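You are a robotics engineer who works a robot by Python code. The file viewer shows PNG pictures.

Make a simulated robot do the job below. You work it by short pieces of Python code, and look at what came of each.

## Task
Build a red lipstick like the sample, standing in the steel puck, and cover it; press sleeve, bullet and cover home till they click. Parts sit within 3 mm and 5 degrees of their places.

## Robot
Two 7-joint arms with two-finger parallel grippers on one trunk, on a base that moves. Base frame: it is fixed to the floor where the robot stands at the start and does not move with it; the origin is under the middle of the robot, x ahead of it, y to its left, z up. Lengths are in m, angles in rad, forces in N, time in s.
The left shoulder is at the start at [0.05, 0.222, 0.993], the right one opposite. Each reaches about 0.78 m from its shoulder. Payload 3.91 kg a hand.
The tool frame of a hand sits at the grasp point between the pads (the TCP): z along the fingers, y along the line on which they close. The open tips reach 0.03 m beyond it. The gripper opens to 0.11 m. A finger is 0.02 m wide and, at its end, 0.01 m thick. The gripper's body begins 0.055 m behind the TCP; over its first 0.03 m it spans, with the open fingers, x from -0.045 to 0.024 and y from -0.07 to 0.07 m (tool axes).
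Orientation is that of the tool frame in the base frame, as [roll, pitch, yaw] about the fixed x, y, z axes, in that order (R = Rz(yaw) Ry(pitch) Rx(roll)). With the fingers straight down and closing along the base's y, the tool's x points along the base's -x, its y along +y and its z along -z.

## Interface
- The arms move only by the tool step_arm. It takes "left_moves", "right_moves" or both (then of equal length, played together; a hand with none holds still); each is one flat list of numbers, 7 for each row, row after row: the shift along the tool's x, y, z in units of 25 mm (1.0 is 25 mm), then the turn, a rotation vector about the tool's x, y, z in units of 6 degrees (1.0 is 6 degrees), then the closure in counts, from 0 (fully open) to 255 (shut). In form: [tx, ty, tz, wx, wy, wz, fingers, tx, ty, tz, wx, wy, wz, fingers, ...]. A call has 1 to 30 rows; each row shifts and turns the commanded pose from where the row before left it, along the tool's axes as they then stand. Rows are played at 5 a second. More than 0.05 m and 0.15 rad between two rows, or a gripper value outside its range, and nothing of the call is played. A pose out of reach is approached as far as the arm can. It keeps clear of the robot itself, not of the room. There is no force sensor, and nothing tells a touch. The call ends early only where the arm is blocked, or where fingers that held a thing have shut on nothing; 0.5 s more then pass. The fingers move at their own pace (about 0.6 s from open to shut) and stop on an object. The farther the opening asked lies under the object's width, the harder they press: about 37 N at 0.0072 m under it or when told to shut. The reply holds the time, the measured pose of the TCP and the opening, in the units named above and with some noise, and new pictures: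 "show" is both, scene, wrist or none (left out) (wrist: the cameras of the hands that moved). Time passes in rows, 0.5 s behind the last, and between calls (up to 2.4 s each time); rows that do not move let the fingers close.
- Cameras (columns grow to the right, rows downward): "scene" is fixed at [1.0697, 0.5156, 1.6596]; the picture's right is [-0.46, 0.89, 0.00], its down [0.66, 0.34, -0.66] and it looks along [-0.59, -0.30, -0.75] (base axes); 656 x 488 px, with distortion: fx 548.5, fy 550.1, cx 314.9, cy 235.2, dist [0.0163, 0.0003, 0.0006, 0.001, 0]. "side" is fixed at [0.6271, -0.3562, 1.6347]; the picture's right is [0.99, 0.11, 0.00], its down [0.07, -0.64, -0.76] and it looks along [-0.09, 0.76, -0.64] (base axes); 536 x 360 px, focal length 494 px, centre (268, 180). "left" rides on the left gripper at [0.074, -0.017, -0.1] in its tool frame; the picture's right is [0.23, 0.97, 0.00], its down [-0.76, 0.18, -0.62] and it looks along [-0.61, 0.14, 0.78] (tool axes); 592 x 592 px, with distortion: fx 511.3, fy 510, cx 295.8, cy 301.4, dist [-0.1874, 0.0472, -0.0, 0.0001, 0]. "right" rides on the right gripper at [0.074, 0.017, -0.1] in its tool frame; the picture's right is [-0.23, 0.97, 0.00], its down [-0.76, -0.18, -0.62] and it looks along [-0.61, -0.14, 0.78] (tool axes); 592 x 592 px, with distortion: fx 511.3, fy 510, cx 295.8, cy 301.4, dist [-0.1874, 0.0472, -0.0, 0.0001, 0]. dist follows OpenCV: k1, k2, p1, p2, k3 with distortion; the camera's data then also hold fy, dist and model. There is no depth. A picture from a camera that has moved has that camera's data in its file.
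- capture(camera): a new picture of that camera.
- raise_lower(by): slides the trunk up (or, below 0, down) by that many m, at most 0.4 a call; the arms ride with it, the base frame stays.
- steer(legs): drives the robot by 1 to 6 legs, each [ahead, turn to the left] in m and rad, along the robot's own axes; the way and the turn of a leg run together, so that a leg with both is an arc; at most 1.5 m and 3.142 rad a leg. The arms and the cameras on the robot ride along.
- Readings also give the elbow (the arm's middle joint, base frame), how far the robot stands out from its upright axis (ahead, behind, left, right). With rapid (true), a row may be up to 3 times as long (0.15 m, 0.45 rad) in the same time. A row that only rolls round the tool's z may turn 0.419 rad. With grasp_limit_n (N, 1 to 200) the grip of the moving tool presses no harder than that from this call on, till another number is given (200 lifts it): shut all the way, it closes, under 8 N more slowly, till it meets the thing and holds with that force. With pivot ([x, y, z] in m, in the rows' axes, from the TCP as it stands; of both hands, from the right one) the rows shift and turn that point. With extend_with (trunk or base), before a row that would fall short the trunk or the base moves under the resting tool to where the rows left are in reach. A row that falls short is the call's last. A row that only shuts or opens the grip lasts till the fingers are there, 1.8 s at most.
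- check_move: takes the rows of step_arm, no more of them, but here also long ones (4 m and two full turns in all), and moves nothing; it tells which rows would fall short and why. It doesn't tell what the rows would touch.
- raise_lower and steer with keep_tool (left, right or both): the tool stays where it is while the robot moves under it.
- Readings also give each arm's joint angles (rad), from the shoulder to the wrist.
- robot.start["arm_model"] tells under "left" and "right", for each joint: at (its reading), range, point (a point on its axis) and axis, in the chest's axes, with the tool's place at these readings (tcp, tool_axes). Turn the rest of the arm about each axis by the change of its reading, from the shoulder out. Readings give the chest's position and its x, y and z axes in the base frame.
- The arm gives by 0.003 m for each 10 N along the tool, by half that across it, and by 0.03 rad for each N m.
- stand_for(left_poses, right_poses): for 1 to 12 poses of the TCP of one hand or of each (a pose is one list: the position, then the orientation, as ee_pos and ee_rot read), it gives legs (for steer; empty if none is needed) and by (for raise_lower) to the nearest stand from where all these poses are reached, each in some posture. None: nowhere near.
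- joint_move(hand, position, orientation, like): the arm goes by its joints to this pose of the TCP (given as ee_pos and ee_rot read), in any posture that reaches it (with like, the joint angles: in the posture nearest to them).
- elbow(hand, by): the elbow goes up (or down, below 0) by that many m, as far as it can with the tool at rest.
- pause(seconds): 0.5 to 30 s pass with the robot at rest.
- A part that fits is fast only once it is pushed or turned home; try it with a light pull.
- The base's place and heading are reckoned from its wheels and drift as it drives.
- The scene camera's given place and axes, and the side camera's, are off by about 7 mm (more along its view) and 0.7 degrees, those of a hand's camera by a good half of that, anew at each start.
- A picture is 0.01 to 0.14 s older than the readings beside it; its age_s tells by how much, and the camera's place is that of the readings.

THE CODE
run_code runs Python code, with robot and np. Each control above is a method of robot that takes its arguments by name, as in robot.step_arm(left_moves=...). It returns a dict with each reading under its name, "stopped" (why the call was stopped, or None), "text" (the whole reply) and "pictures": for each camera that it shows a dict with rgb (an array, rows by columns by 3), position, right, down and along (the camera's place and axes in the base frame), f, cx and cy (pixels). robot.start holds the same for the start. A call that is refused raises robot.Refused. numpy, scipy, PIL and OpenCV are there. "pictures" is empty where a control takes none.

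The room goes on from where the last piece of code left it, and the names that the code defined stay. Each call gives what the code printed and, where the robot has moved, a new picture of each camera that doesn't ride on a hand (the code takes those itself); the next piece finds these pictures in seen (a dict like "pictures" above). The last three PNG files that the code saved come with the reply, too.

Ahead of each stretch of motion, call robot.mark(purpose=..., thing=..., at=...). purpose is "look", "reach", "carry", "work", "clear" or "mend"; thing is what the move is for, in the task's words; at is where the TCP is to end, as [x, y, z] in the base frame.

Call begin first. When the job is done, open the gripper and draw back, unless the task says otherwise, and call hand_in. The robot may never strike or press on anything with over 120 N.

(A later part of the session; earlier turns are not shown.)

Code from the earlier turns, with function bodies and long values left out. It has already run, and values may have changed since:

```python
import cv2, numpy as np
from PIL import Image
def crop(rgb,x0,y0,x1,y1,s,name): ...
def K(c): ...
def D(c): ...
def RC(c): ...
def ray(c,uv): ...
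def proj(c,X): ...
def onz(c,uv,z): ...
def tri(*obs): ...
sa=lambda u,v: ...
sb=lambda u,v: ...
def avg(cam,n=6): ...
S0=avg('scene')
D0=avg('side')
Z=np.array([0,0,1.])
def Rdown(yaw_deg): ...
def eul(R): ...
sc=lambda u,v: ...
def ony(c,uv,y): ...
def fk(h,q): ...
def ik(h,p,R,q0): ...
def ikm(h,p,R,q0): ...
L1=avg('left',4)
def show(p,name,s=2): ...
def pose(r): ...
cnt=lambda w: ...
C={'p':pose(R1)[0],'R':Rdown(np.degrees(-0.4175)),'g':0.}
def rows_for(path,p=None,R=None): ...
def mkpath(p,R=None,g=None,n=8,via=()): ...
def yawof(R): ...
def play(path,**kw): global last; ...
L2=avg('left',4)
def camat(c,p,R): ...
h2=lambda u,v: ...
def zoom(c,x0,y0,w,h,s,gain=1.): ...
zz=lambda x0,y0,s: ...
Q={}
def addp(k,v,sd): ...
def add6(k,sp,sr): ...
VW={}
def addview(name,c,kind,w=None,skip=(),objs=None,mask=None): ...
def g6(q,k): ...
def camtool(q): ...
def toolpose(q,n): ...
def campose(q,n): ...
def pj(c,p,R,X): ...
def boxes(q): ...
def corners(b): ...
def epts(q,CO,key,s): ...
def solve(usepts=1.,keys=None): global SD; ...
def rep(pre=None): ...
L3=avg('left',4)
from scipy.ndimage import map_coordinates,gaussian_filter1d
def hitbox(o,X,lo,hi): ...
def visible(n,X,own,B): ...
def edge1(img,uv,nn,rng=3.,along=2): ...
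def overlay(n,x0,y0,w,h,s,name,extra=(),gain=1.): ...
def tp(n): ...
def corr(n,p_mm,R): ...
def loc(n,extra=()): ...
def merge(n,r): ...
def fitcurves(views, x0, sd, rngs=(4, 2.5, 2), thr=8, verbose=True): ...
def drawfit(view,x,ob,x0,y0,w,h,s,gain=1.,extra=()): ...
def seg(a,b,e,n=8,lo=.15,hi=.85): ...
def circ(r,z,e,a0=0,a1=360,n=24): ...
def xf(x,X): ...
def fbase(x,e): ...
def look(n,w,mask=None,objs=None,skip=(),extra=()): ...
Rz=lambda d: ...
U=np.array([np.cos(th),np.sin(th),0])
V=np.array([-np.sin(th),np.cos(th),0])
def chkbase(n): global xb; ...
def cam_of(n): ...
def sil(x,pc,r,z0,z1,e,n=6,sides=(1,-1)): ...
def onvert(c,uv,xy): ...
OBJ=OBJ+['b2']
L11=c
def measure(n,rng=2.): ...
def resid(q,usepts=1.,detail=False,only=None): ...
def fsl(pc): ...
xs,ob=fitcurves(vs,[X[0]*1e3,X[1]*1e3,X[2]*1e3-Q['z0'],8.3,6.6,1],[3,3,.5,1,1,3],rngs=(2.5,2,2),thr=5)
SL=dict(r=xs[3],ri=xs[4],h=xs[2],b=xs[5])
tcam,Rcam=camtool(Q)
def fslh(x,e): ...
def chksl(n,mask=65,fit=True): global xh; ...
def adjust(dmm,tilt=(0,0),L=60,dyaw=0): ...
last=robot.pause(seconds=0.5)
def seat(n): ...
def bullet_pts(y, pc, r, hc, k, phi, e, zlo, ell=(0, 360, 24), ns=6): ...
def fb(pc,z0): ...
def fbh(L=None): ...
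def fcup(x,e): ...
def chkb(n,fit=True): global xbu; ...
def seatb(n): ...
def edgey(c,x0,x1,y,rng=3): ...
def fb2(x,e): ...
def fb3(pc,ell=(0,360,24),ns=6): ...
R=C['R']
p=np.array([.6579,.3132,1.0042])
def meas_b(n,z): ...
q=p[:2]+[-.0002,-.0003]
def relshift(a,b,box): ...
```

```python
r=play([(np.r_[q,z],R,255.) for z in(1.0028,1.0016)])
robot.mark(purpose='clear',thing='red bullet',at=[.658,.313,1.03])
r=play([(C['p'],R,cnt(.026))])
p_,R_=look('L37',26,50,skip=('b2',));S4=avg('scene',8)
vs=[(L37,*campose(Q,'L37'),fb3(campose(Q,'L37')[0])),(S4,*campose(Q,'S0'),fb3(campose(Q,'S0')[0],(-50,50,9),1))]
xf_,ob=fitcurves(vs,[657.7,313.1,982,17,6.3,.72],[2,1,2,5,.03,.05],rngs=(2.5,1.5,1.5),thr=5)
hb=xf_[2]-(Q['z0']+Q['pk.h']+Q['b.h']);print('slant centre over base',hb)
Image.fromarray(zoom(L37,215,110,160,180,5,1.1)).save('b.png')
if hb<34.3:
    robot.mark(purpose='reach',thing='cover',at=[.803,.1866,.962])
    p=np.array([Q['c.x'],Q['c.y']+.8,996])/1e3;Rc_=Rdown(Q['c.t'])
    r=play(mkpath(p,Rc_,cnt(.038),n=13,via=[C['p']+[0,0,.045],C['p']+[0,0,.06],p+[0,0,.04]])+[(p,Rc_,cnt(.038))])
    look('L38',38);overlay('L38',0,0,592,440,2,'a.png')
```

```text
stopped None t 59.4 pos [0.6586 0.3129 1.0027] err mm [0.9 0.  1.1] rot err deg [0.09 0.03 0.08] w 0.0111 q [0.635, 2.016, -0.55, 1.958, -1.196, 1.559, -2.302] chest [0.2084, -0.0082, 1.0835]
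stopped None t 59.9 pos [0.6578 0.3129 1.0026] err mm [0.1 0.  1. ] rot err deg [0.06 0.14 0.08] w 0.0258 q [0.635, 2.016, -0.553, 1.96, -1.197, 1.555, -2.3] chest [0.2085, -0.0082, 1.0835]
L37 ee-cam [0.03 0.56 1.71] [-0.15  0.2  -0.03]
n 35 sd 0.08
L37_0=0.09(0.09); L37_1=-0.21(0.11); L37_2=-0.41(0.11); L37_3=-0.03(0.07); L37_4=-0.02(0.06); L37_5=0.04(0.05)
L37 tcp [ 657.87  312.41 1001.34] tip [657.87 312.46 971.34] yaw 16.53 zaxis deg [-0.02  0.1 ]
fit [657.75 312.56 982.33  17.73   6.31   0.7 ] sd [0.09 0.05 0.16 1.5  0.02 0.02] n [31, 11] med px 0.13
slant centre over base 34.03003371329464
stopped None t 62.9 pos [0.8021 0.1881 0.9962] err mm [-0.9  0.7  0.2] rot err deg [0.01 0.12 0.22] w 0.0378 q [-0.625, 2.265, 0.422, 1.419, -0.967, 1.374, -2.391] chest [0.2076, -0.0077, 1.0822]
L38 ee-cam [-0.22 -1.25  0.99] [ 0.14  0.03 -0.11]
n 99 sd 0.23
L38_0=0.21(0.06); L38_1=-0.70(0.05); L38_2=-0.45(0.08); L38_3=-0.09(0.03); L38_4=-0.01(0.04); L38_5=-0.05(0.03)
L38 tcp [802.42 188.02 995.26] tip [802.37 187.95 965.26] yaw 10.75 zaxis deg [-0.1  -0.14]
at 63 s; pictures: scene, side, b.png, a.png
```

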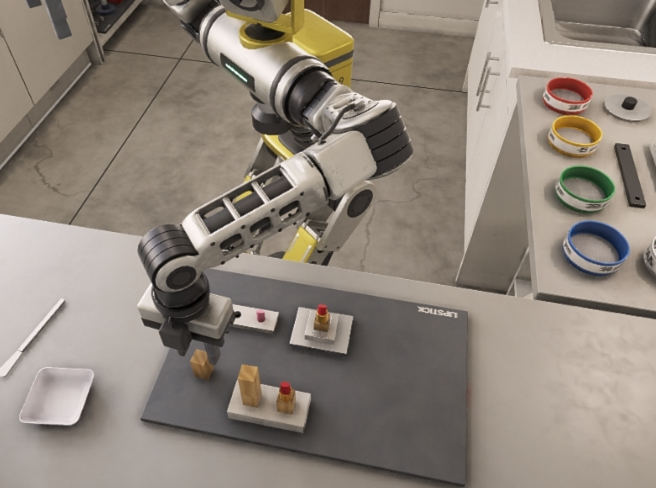

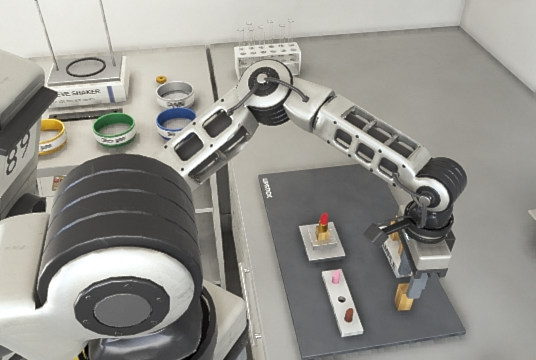

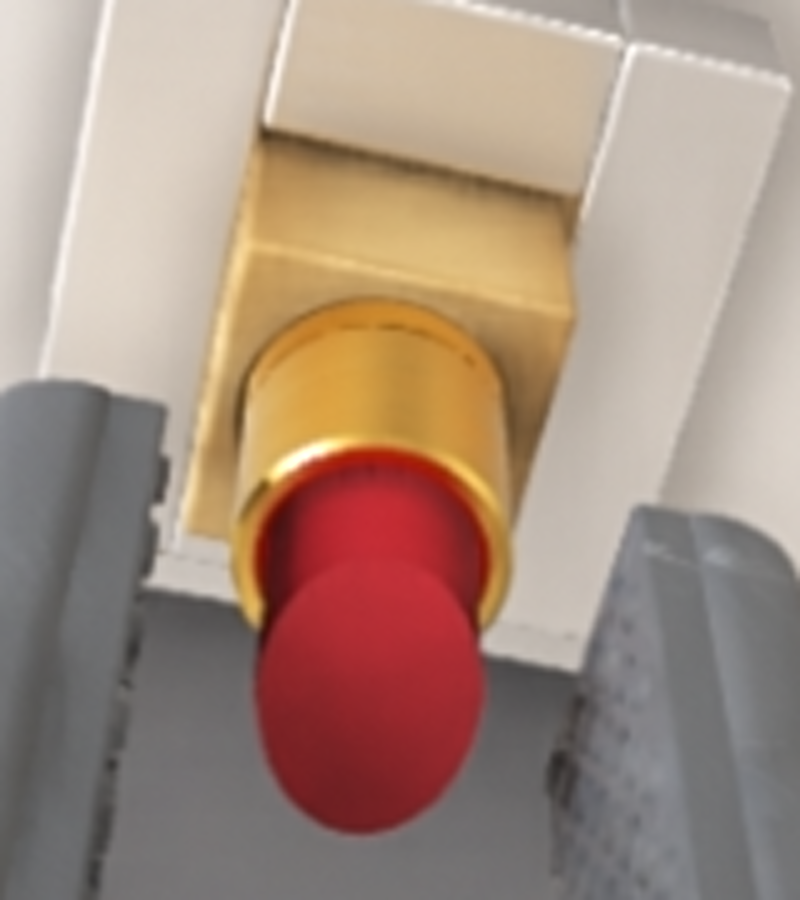

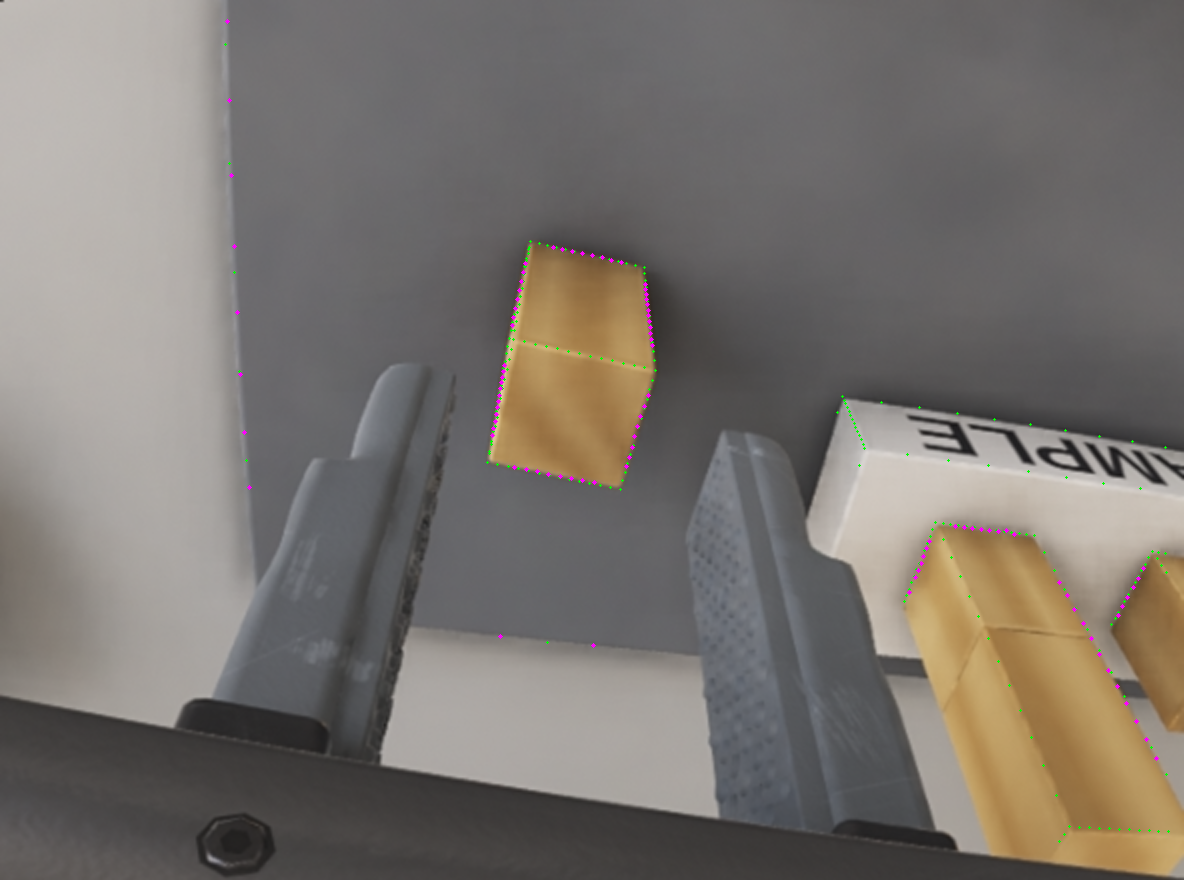

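```python
S5=avg('scene',12);D5=avg('side',12)
addview('S5',S5,'scene',objs=['pk','blk','b2']);addview('D5',D5,'side',objs=['pk','blk','b2'])
def cmp(views,x0):
    vs=[(c,*campose(Q,n),fb3(campose(Q,n)[0],*(((-50,50,9),1) if n[0]=='S' else ((0,360,24),4)))) for c,n in views]
    return fitcurves(vs,list(x0)+[17,6.3,.72],[2,1,2,5,.03,.03],rngs=(1.5,1.5),thr=5)[0]
zb=Q['z0']+Q['pk.h']+Q['b.h'];zsb=Q['z0']+Q['sp.h']+Q['b.h']
for vm,vs_ in [([(S5,'S0'),(D5,'D0')],[(S0,'S0'),(D0,'D0')]),([(S5,'S0'),(D5,'D0'),(L37,'L37')],[(S0,'S0'),(D0,'D0'),(L2,'L2'),(L1,'L1')])]:
    a=cmp(vm,[657.7,312.6,982]);b=cmp(vs_,[799.2,328.7,993.6]);print('mine',a[2]-zb,'sample',b[2]-zsb)
# overlay: one geometry on both
def model(c0,yaw,hc):
    y=np.r_[c0,0,0,yaw];a=11
    E=circ(6.3,0,0,n=30);E[:,2]=hc+.72*E[:,0]
    return xf(y,np.concatenate([seg([-a,-a,0],[-a,a,0],0,14,0,1),circ(8.83,0,0,110,270,14),circ(8.5,3.3,0,110,270,14),circ(8.5,18.6,0,n=36),E]))
ims=[]
for n,c0,yaw,box in [('L37',[657.75,312.6,zb],16.4,(235,150,110,140,6)),('L2',[799.3,328.8,zsb],16.4,(335,327,55,70,12))]:
    c=globals()[n];im=zoom(c,*box,1.1)
    for uv in pj(c,*campose(Q,n),model(c0,yaw,33.7)): cv2.circle(im,tuple(int(a) for a in np.round((uv-box[:2]+.5)*box[4]-.5)),2,(0,255,255),-1)
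    ims.append(im)
Image.fromarray(np.hstack(ims)).save('a.png')
```

```text
fit [657.99 312.18 982.09  21.56   6.31   0.74] sd [0.15 0.24 0.34 5.04 0.03 0.03] n [11, 27] med px 0.14
fit [799.04 328.27 993.44  15.65   6.29   0.69] sd [0.14 0.22 0.26 3.62 0.03 0.04] n [10, 31] med px 0.14
mine 33.78973764345233 sample 33.01575797416251
fit [657.87 312.62 982.12  18.23   6.3    0.71] sd [0.08 0.05 0.15 1.45 0.02 0.01] n [11, 27, 27] med px 0.15
fit [799.15 328.74 993.6   17.33   6.27   0.72] sd [0.09 0.08 0.12 1.82 0.03 0.02] n [10, 31, 28, 29] med px 0.14
mine 33.8158580580598 sample 33.17404328288444
at 63 s; pictures: a.png
```

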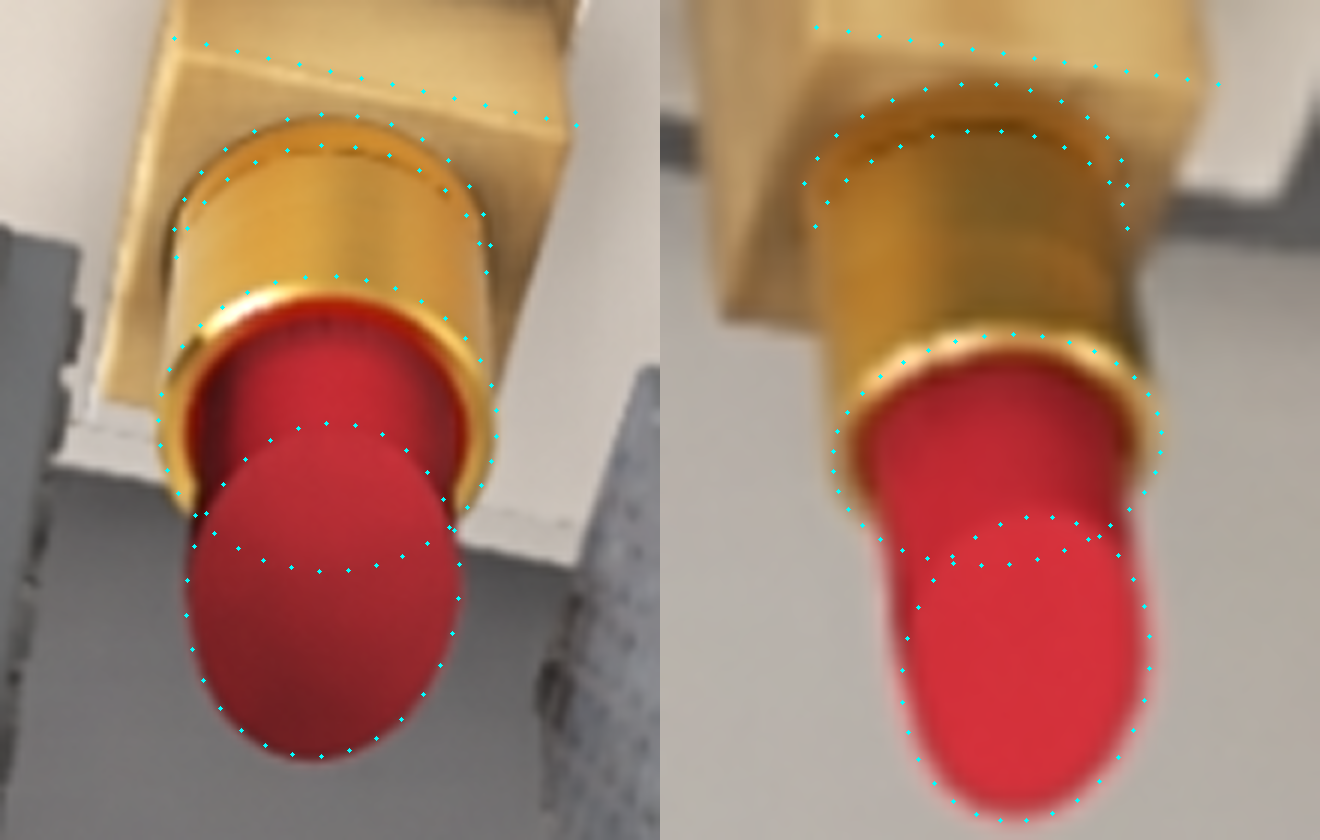

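```python
def ffl(x,e): return circ(8.83,Q['z0']+Q['b.h']-x[0],e,36-28,36+28,9)+[Q['b.x'],Q['b.y'],0]
vw=(L3,*campose(Q,'L3'),ffl);x,ob=fitcurves([vw],[26.5],[5],rngs=(3,2),thr=2)
i1=drawfit(vw,x,ob[0],255,170,70,65,9,2.5)
def ffl2(x,e): return circ(6.69,Q['z0']+SL['h']-x[0],e,43-45,43+45,9)+[xs[0],xs[1],0]
vw2=(L11,*campose(Q,'L11'),ffl2);x2,ob=fitcurves([vw2],[15],[5],rngs=(3,2),thr=2)
i2=drawfit(vw2,x2,ob[0],255,170,70,65,9,1.5)
Image.fromarray(np.hstack([i1,i2])).save('a.png')
# contact heights of the TCP: base on the pocket floor vs on the mat; sleeve pressed vs on the mat
print('sleeve foot over mat',984.4-969.5+.28,' pocket floor over mat',Q['pk.h'],' bore floor over base foot',Q['b.h']-x[0])
```

```text
fit [28.] sd [0.11] n [9] med px 0.1
fit [14.79] sd [0.1] n [8] med px 0.12
sleeve foot over mat 15.179999999999977  pocket floor over mat 9.518620926952131  bore floor over base foot 4.019172295960626
at 63 s; pictures: a.png
```

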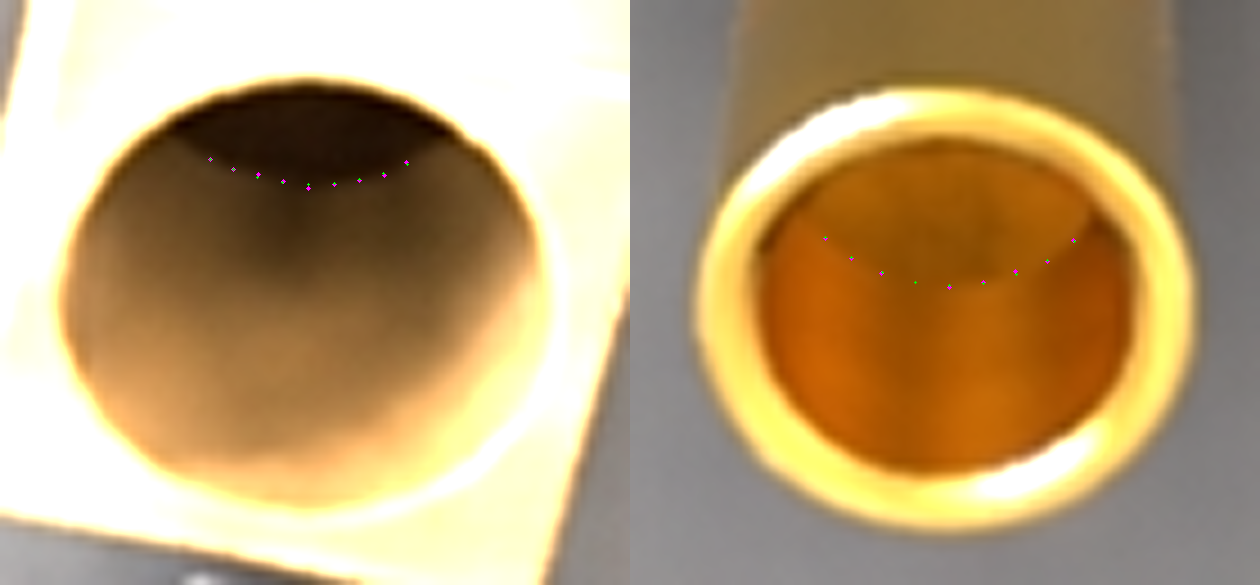

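```python
import matplotlib
```

```text
Traceback (most recent call last):
  File "code52", line 2, in <module>
    import matplotlib
ModuleNotFoundError: No module named 'matplotlib'
at 63 s; pictures: none, as the robot has not moved
```

```python
def prof(n,cxy,zref,zs_,r=8.5,half=35):
    c=VW[n]['c'];p,R=campose(Q,n);a=np.degrees(np.arctan2(p[1]-cxy[1],p[0]-cxy[0]));out=[]
    for z in zs_:
        uv=pj(c,p,R,circ(r,zref+z,0,a-half,a+half,31)+[cxy[0],cxy[1],0]);out.append([map_coordinates(c['rgbf'][...,k],[uv[:,1],uv[:,0]],order=1).mean() for k in range(3)])
    tn=(np.hypot(p[0]-cxy[0],p[1]-cxy[1])-r)/(p[2]-zref);return np.array(out),tn
zs_=np.arange(-9,23,.05);im=np.full((1050,1300,3),255,np.uint8)
for j,(n,cxy,zr_) in enumerate([('L37',[657.85,312.6],zb),('L21',[657.9,312.75],zb),('L24',[658.0,312.9],zb),('L2',[799.3,328.8],zsb),('L1',[799.3,328.8],zsb),('L11',xs[:2],Q['z0']+28)]):
    pr,tn=prof(n,cxy,zr_,zs_);y0=175*j+170
    for z in range(-9,23): cv2.line(im,(int((z+9)*40),y0-165),(int((z+9)*40),y0),(120,120,120) if z%5==0 else (225,225,225),1)
    for k,col in enumerate([(255,0,0),(0,160,0),(0,0,255)]): cv2.polylines(im,[np.stack([(zs_+9)*40,y0-pr[:,k]*.65],1).astype(np.int32)],False,col,1)
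    cv2.putText(im,f'{n} tan={tn:.2f}',(5,y0-150),0,.6,(0,0,0),1)
    lum=pr@[.4,.6,0];d2=gaussian_filter1d(lum,8,order=2);m=(zs_>1)&(zs_<5.5);seam=zs_[m][np.argmax(d2[m])]
    d1=gaussian_filter1d(pr[:,2]+pr[:,1],6,order=1);m=(zs_>-2.2)&(zs_<1.2);bore=zs_[m][np.argmin(d1[m])]
    print(n,'seam',round(seam,2),'bore edge',round(bore,2),'-> base top',round(bore+.33/tn,2),'seam over base',round(seam-bore-.33/tn,2),'crease expected at',round(-2.5/tn,1))
Image.fromarray(im).save('a.png')
```

```text
L37 seam 3.8 bore edge -0.95 -> base top -0.21 seam over base 4.01 crease expected at -5.6
L21 seam 3.9 bore edge -0.45 -> base top 0.22 seam over base 3.68 crease expected at -5.1
L24 seam 3.5 bore edge -1.0 -> base top -0.16 seam over base 3.66 crease expected at -6.4
L2 seam 2.85 bore edge -0.7 -> base top -0.34 seam over base 3.19 crease expected at -2.7
L1 seam 1.0 bore edge -1.45 -> base top -1.04 seam over base 2.04 crease expected at -3.1
L11 seam 1.85 bore edge 1.15 -> base top 1.94 seam over base -0.09 crease expected at -6.0
at 63 s; pictures: a.png
```

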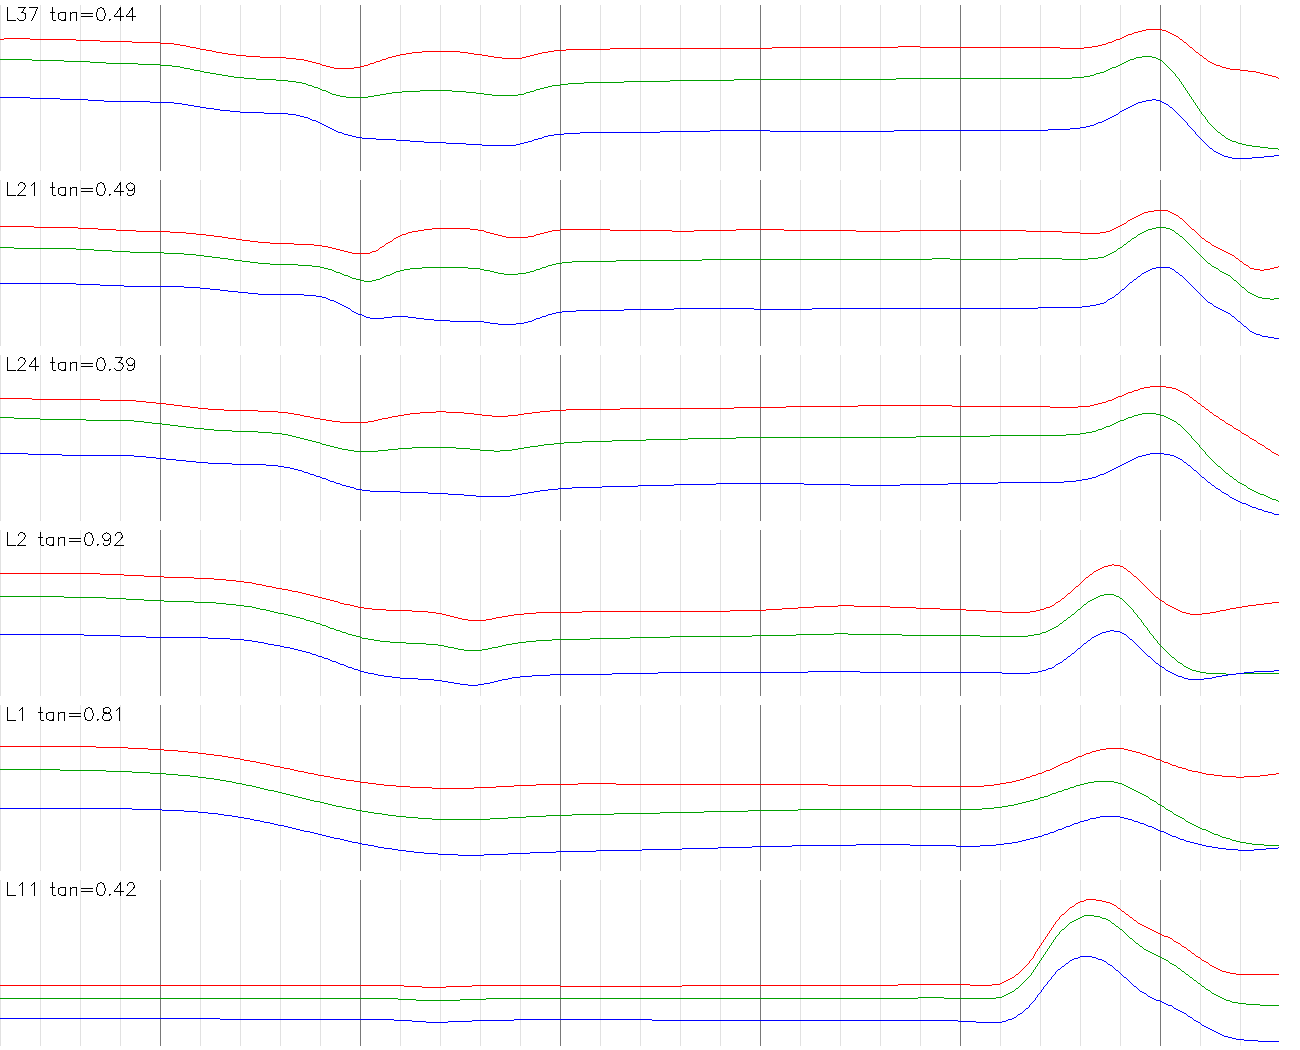

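```python
for n in('S5','D5'): VW.pop(n)
p,R=corr('L38',[Q['c.x'],Q['c.y']+.3,963.0],Rdown(Q['c.t']))
robot.mark(purpose='reach',thing='cover',at=[.803,.1866,.963])
r=play(mkpath(p,R,cnt(.031),n=6)+[(p,R,cnt(.031)),(p,R,255.)],grasp_limit_n=30)
OBJ=[o for o in OBJ if o!='c']
p39,R39=look('L39',22,58)
def fcov(x,e):
    a=11.05-.13;h=Q['c.h']-.13;z=-.13
    return xf(x,np.concatenate([seg([a,-a,z],[a,a,z],e,10),seg([a,-a,0],[a,-a,-h],e,6,.08,.4),seg([a,a,0],[a,a,-h],e,10,.08,.9),seg([-a,-a,-h],[-a,a,-h],e,10)]))
ex=R39.T@(np.array([Q['c.x'],Q['c.y'],Q['z0']])-p39);print('expected',ex)
vw=(L39,tcam,Rcam,fcov);xv,ob=fitcurves([vw],[ex[0],0,ex[2],0,0,0],[2,1,.3,.5,1,.5],rngs=(3,2,1.5))
Image.fromarray(drawfit(vw,xv,ob[0],215,125,160,210,5)).save('a.png')
```

```text
stopped None t 64.9 pos [0.8029 0.1868 0.9651] err mm [-0.7  0.6  1.4] rot err deg [-0.06 -0.18 -0.02] w 0.0213 q [-0.675, 2.251, 0.408, 1.456, -0.995, 1.292, -2.375] chest [0.2077, -0.0077, 1.0822]
L39 ee-cam [0.44 0.71 2.65] [-0.   -0.1  -0.04]
n 35 sd 0.33
L39_0=0.21(0.13); L39_1=-0.45(0.12); L39_2=-0.71(0.12); L39_3=0.00(0.06); L39_4=-0.01(0.06); L39_5=0.02(0.06)
L39 tcp [802.89 186.   963.07] tip [803.01 186.04 933.07] yaw 10.34 zaxis deg [0.23 0.09]
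expected [ 0.0058  0.4937 56.2994]
fit [-0.16 -0.17 54.51 -0.57 -0.9  -0.41] sd [0.15 0.08 0.4  0.2  0.27 0.29] n [36] med px 0.1
at 65 s; pictures: scene, side, a.png
```

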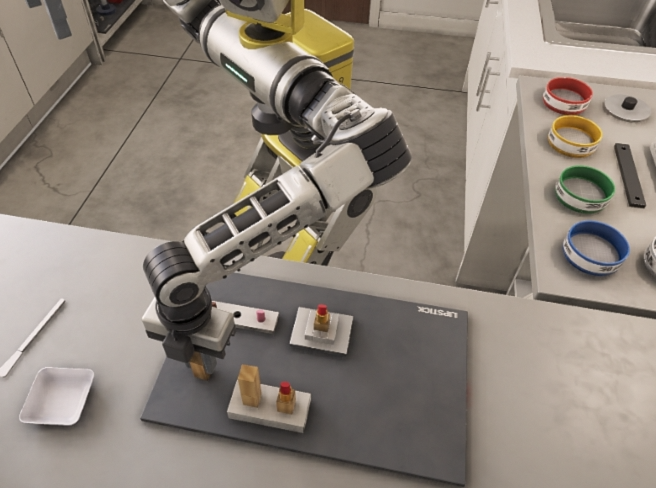

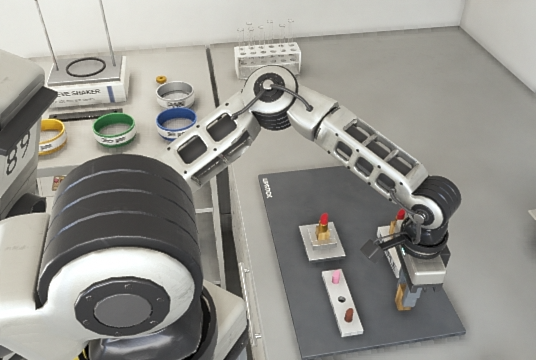

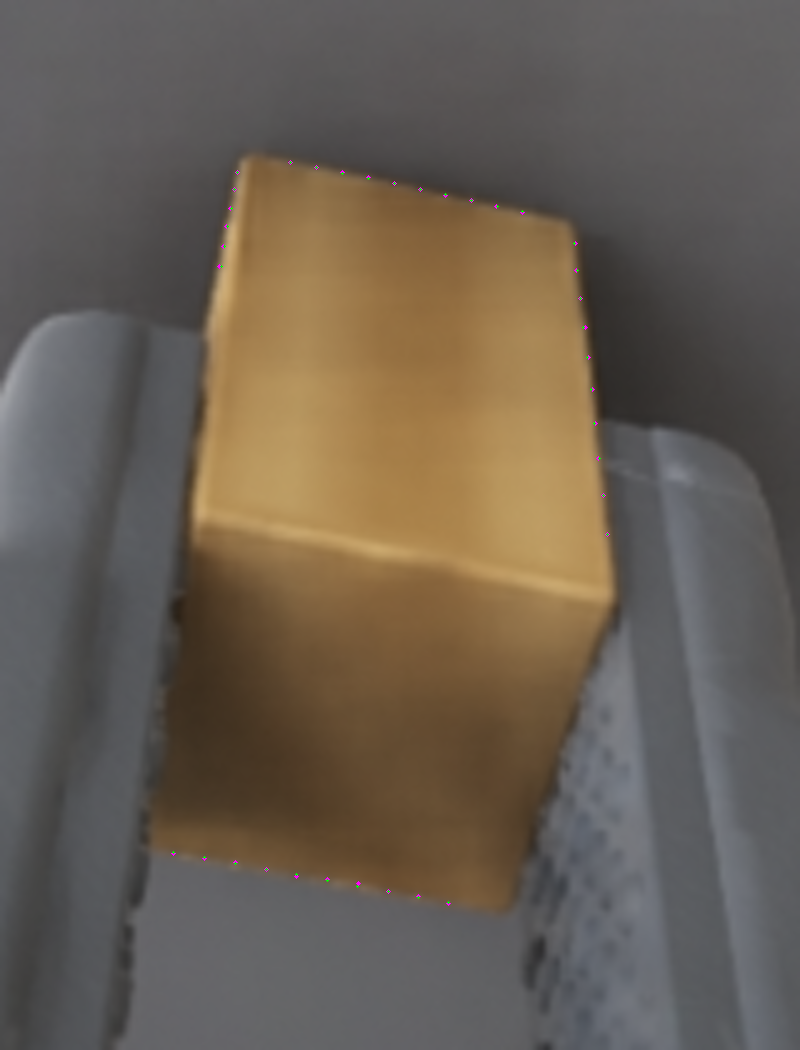

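```python
robot.mark(purpose='carry',thing='cover',at=[.6578,.3126,1.05])
p=np.array([.6578,.3130,1.050]);R=Rdown(16.2)
r=play(mkpath(p,R,n=14,via=[C['p']+[0,0,.09],p+[0,0,.035]])+[(p,R,255.)]*2)
def chkc(n,fit=True):
    global xv
    p,R=look(n,22,59,skip=('b2',));c=globals()[n];S=avg('scene',8);Dd=avg('side',8);globals()['S'+n]=S;globals()['D'+n]=Dd
    a=10.92;h=Q['c.h']
    def fS(x,e): return xf(x,np.concatenate([seg([-a,-a,0],[-a,a,0],e,5,.2,.8)]))@R.T+p
    def fD(x,e): return xf(x,np.concatenate([seg([-a,-a,0],[a,-a,0],e,4,.2,.8),seg([-a,-a,0],[-a,-a,-h],e,3,.1,.3),seg([a,a,0],[a,a,-h],e,7,.1,.9),seg([a,-a,0],[a,a,0],e,3,.25,.75)]))@R.T+p
    vs=[(c,tcam,Rcam,fcov),(S,*campose(Q,'S0'),fS),(Dd,*campose(Q,'D0'),fD)]
    x1,_=fitcurves(vs[:1],[-.6,0,56.3,0,0,0],[2,1,.15,.5,1,.5],rngs=(3,2,1.5))
    x,ob=fitcurves(vs,x1,[2,1,.7,.5,1,.5],rngs=(1.5,1.5))
    if fit: xv=x1
    for y in(xv,x):
        bb=p+R@y[:3];Rb=R@cv2.Rodrigues(np.radians(y[3:6]))[0];d=bb-[657.85,312.6,zb]
        print('bottom',bb.round(2),'off',d.round(2),'uv',round(d@U,2),round(d@V,2),'yaw',round(yawof(Rb),2),'tilt',np.degrees(Rb[:2,2]).round(2))
    Image.fromarray(drawfit(vs[0],xv,ob[0],205,60,180,270,4)).save('a.png')
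    Image.fromarray(np.hstack([drawfit(vs[1],x,ob[1],297,275,50,65,12),drawfit(vs[2],x,ob[2],300,185,50,65,12)])).save('b.png')
chkc('L40')
```

```text
stopped None t 68.2 pos [0.657  0.3122 1.0515] err mm [-0.8 -0.8  1.5] rot err deg [ 0.31  0.09 -0.01] w 0.0218 q [0.571, 2.049, -0.37, 1.885, -1.117, 1.676, -2.323] chest [0.2076, -0.0077, 1.0824]
L40 ee-cam [0.22 1.25 1.44] [-0.03  0.13 -0.11]
n 84 sd 0.37
L40_0=0.54(0.10); L40_1=0.98(0.13); L40_2=-0.25(0.12); L40_3=-0.03(0.05); L40_4=0.01(0.04); L40_5=0.13(0.02)
L40 tcp [ 657.42  312.55 1050.53] tip [ 657.41  312.7  1020.53] yaw 16.38 zaxis deg [-0.04  0.29]
fit [-0.83  0.35 56.54 -0.4   0.82  0.19] sd [0.12 0.09 0.31 0.2  0.24 0.32] n [35] med px 0.17
fit [-0.88  0.38 56.72 -0.37  0.93  0.12] sd [0.08 0.09 0.2  0.17 0.19 0.31] n [35, 4, 17] med px 0.17
bottom [658.09 313.4  993.99] off [ 0.24  0.8  45.69] uv 0.46 0.7 yaw 16.2 tilt [-0.93  0.44]
bottom [658.13 313.45 993.81] off [ 0.28  0.85 45.51] uv 0.51 0.74 yaw 16.27 tilt [-1.03  0.38]
at 68 s; pictures: scene, side, a.png, b.png
```

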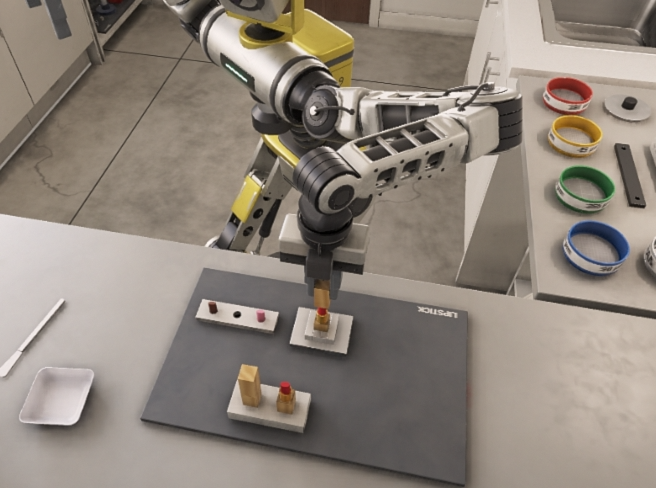

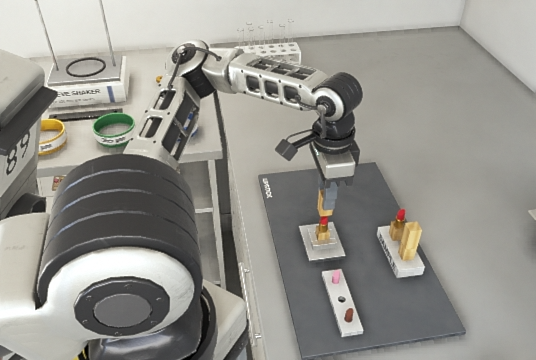

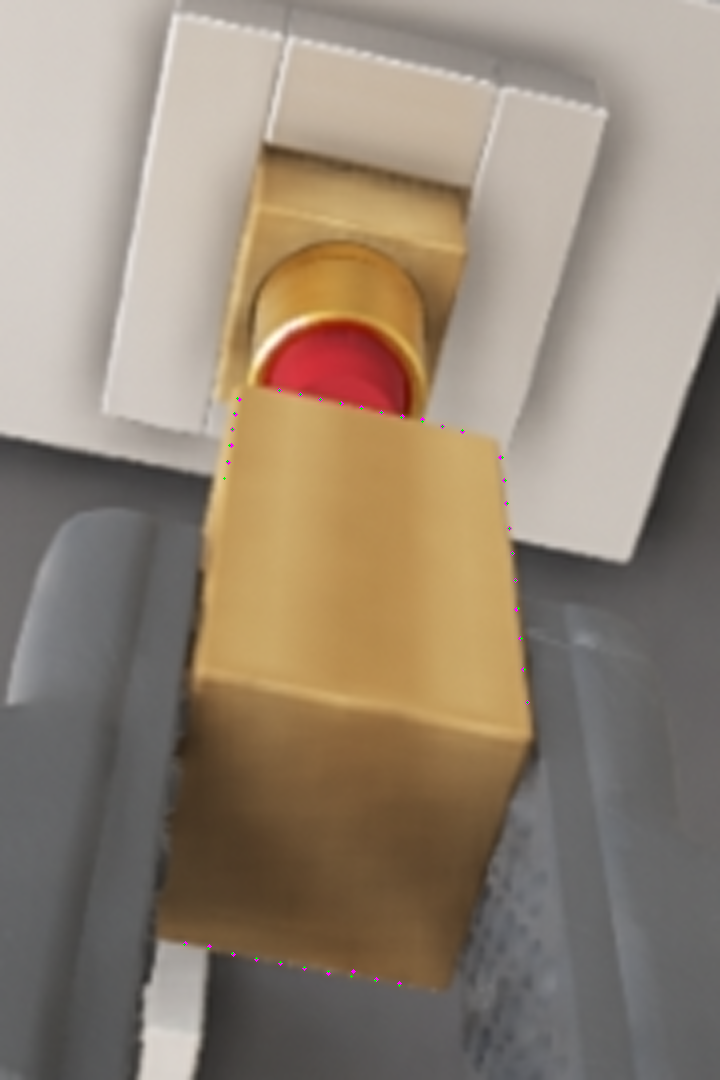

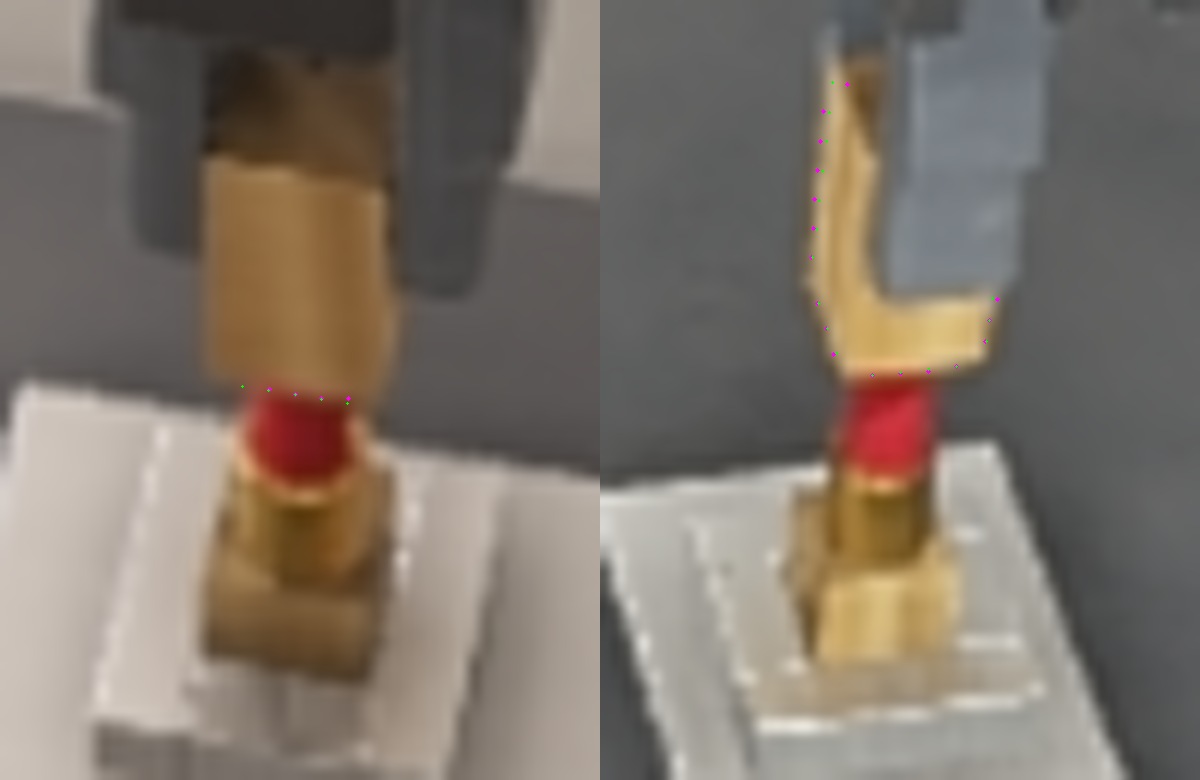

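```python
robot.mark(purpose='carry',thing='cover',at=[.6574,.3122,1.027])
p,R=adjust([-.2,-.7,-23.7],(-.55,.35),56.5,dyaw=.6)
r=play(mkpath(p,R,n=6)+[(p,R,255.)])
chkc('L41')
```

```text
stopped None t 69.7 pos [0.6568 0.3132 1.0266] err mm [-0.3  0.6  0.3] rot err deg [-0.2   0.27 -0.1 ] w 0.0218 q [0.623, 2.044, -0.482, 1.93, -1.141, 1.599, -2.314] chest [0.2076, -0.0077, 1.0824]
L41 ee-cam [0.73 2.72 0.8 ] [ 0.06  0.24 -0.12]
n 62 sd 0.25
L41_0=0.09(0.08); L41_1=0.63(0.16); L41_2=0.11(0.10); L41_3=-0.06(0.08); L41_4=0.03(0.04); L41_5=0.11(0.02)
L41 tcp [ 656.53  312.48 1026.31] tip [656.73 312.14 996.32] yaw 16.88 zaxis deg [ 0.38 -0.64]
fit [-1.07  0.51 57.02 -0.51  0.7   0.12] sd [0.15 0.09 0.41 0.23 0.29 0.28] n [36] med px 0.14
fit [-1.    0.54 56.85 -0.62  0.59  0.01] sd [0.09 0.09 0.22 0.17 0.17 0.28] n [36, 3, 16] med px 0.16
bottom [657.78 312.64 969.29] off [-0.07  0.04 20.99] uv -0.05 0.05 yaw 16.75 tilt [-0.44 -0.36]
bottom [657.71 312.64 969.47] off [-0.14  0.04 21.17] uv -0.13 0.08 yaw 16.86 tilt [-0.37 -0.22]
at 70 s; pictures: scene, side, a.png, b.png
```

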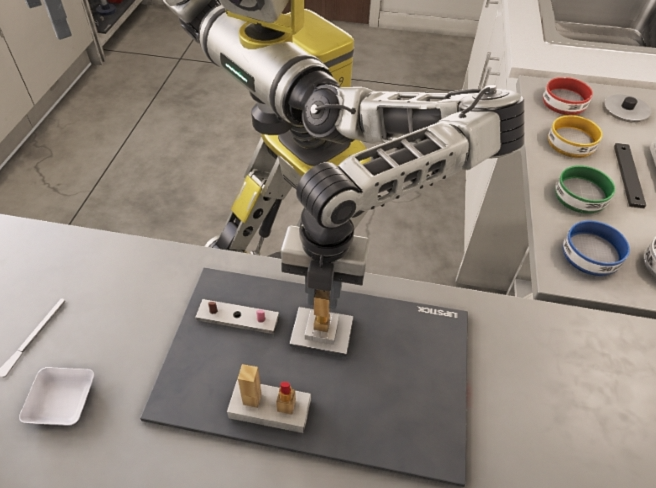

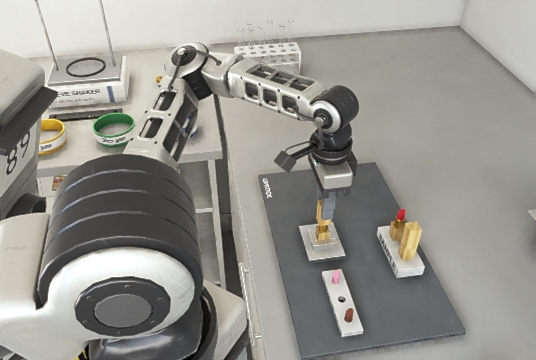

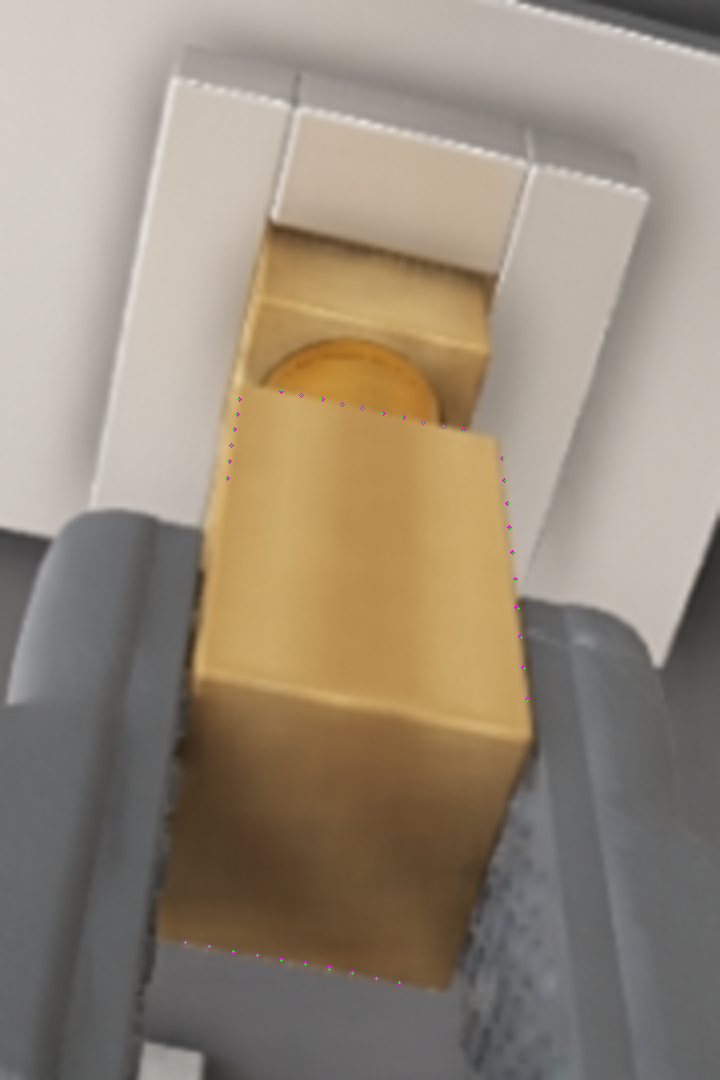

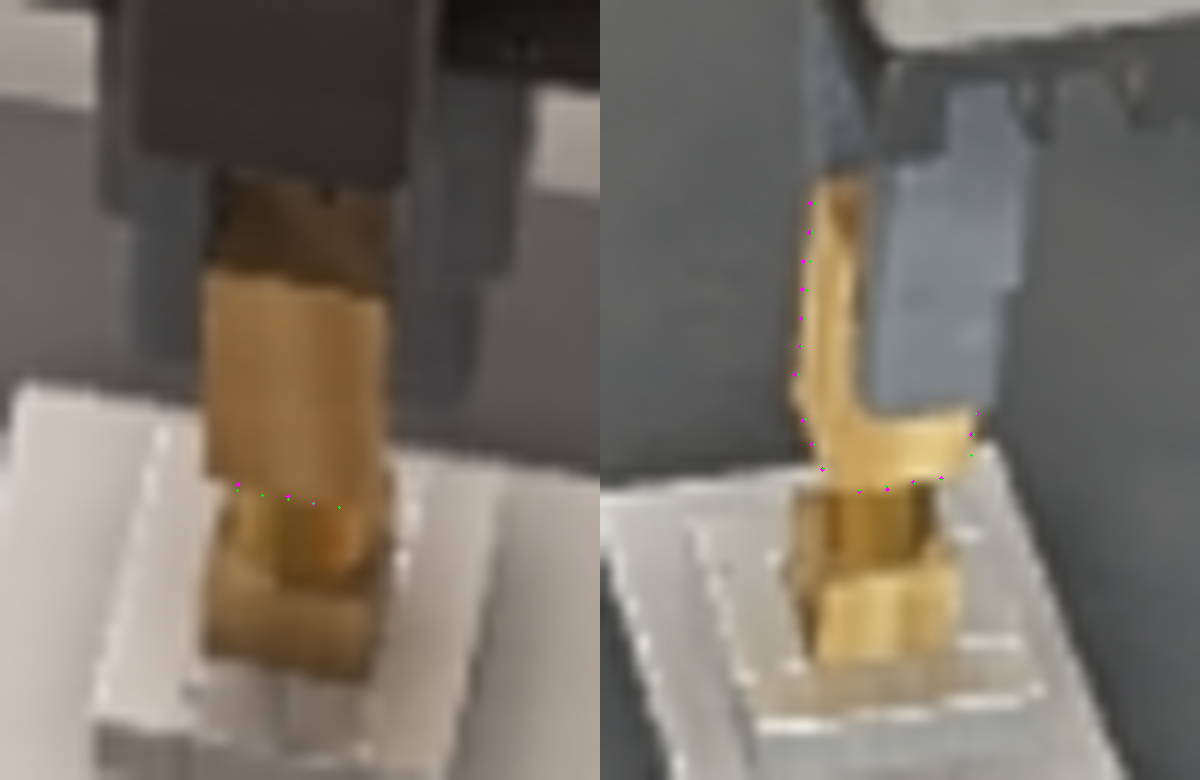

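```python
robot.mark(purpose='work',thing='cover',at=[.6568,.3124,1.005])
p=C['p'].copy();R=C['R']
r=play([(p-Z*z,R,255.) for z in(.001,.0025,.004,.0055)])
p_,R_=look('L42',22,59,skip=('b2',));print('give',p_[2]-C['p'][2]*1e3,last['chest axes'][2])
Image.fromarray(zoom(L42,205,90,180,240,4)).save('a.png')
```

```text
stopped None t 70.8 pos [0.6556 0.3129 1.0223] err mm [-1.5  0.3  1.5] rot err deg [-0.2   0.27 -0.1 ] w 0.0218 q [0.628, 2.042, -0.501, 1.937, -1.15, 1.587, -2.314] chest [0.2076, -0.0077, 1.0824]
L42 ee-cam [-0.6  -0.05  1.26] [ 0.08  0.2  -0.12]
n 57 sd 0.19
L42_0=0.63(0.08); L42_1=-0.03(0.14); L42_2=-0.37(0.10); L42_3=-0.08(0.07); L42_4=-0.00(0.04); L42_5=0.07(0.02)
L42 tcp [ 656.53  312.9  1021.3 ] tip [656.73 312.55 991.31] yaw 16.84 zaxis deg [ 0.39 -0.66]
give 0.5066977629530811 [0.0, 0.0, 1.0]
at 71 s; pictures: scene, side, a.png
```

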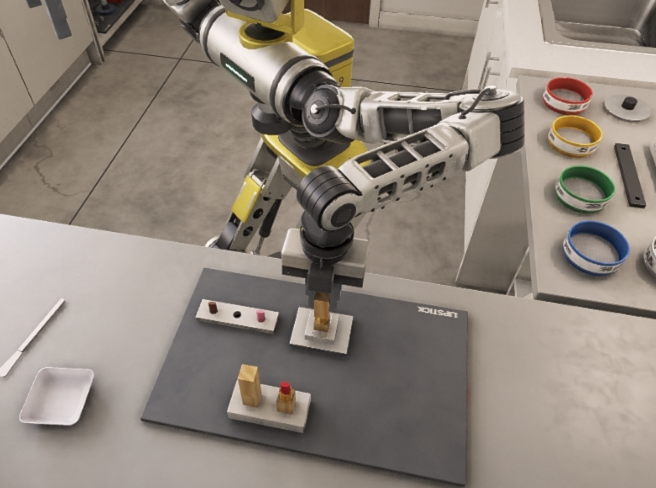

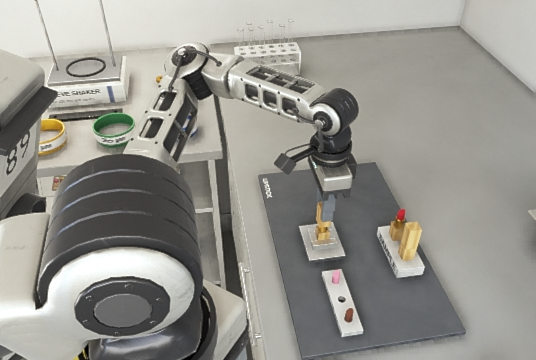

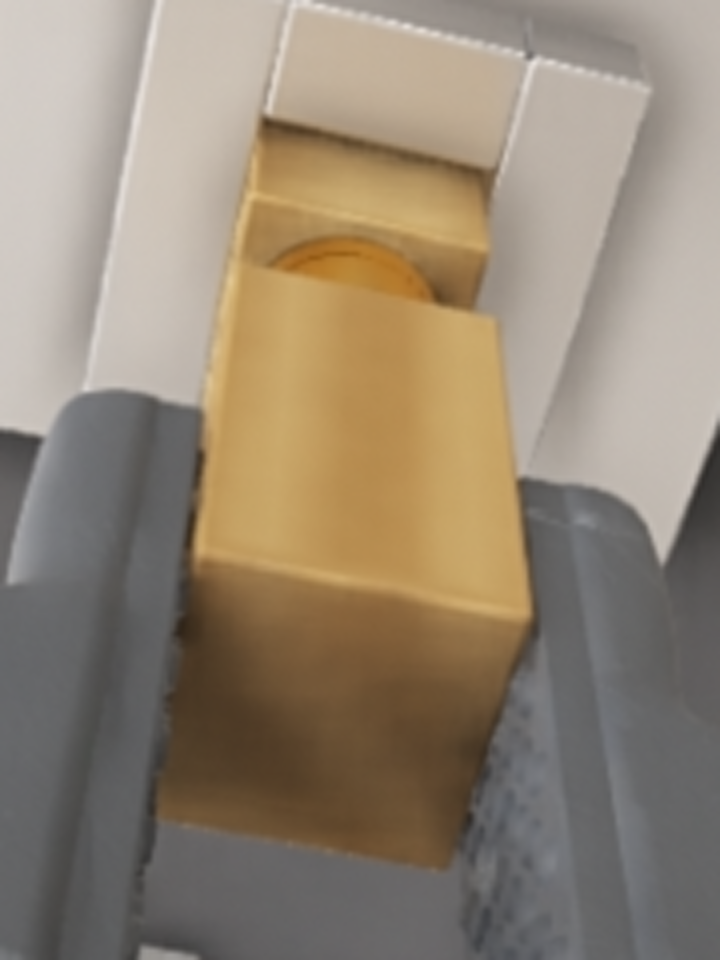

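```python
q=C['p'][:2].copy()
r=play([(np.r_[q,z],R,255.) for z in(1.019,1.0155,1.012,1.0085,1.0055,1.003,1.001,.999,.9975,.9975)])
p_,R_=look('L43',22,59,skip=('b2',));print('give',p_[2]-C['p'][2]*1e3,last['chest axes'][2],'cover foot over base top',p_[2]-56.85-zb)
print([round(edgey(c,270,290,302,4),2) for c in(L41,L42,L43)])
Image.fromarray(np.hstack([zoom(L43,215,110,160,210,5),zoom(L38,440,250,150,210,5)])).save('a.png')
```

```text
stopped None t 72.9 pos [0.6569 0.3129 1.0044] err mm [-0.2  0.3  6.9] rot err deg [ 0.29 -0.18  0.02] w 0.0218 q [0.634, 2.037, -0.552, 1.965, -1.183, 1.538, -2.302] chest [0.207, -0.0081, 1.0823]
L43 ee-cam [0.97 1.28 0.57] [-0.04  0.17 -0.18]
n 36 sd 0.16
L43_0=-0.06(0.09); L43_1=0.03(0.10); L43_2=0.92(0.11); L43_3=-0.02(0.06); L43_4=0.01(0.06); L43_5=-0.02(0.04)
L43 tcp [ 656.35  312.29 1005.03] tip [656.77 312.27 975.04] yaw 16.89 zaxis deg [ 0.81 -0.05]
give 7.5338653429095075 [-0.0013, -0.0006, 1.0] cover foot over base top -0.11627481060702394
[np.float64(300.08), np.float64(300.1), np.float64(300.12)]
at 73 s; pictures: scene, side, a.png
```

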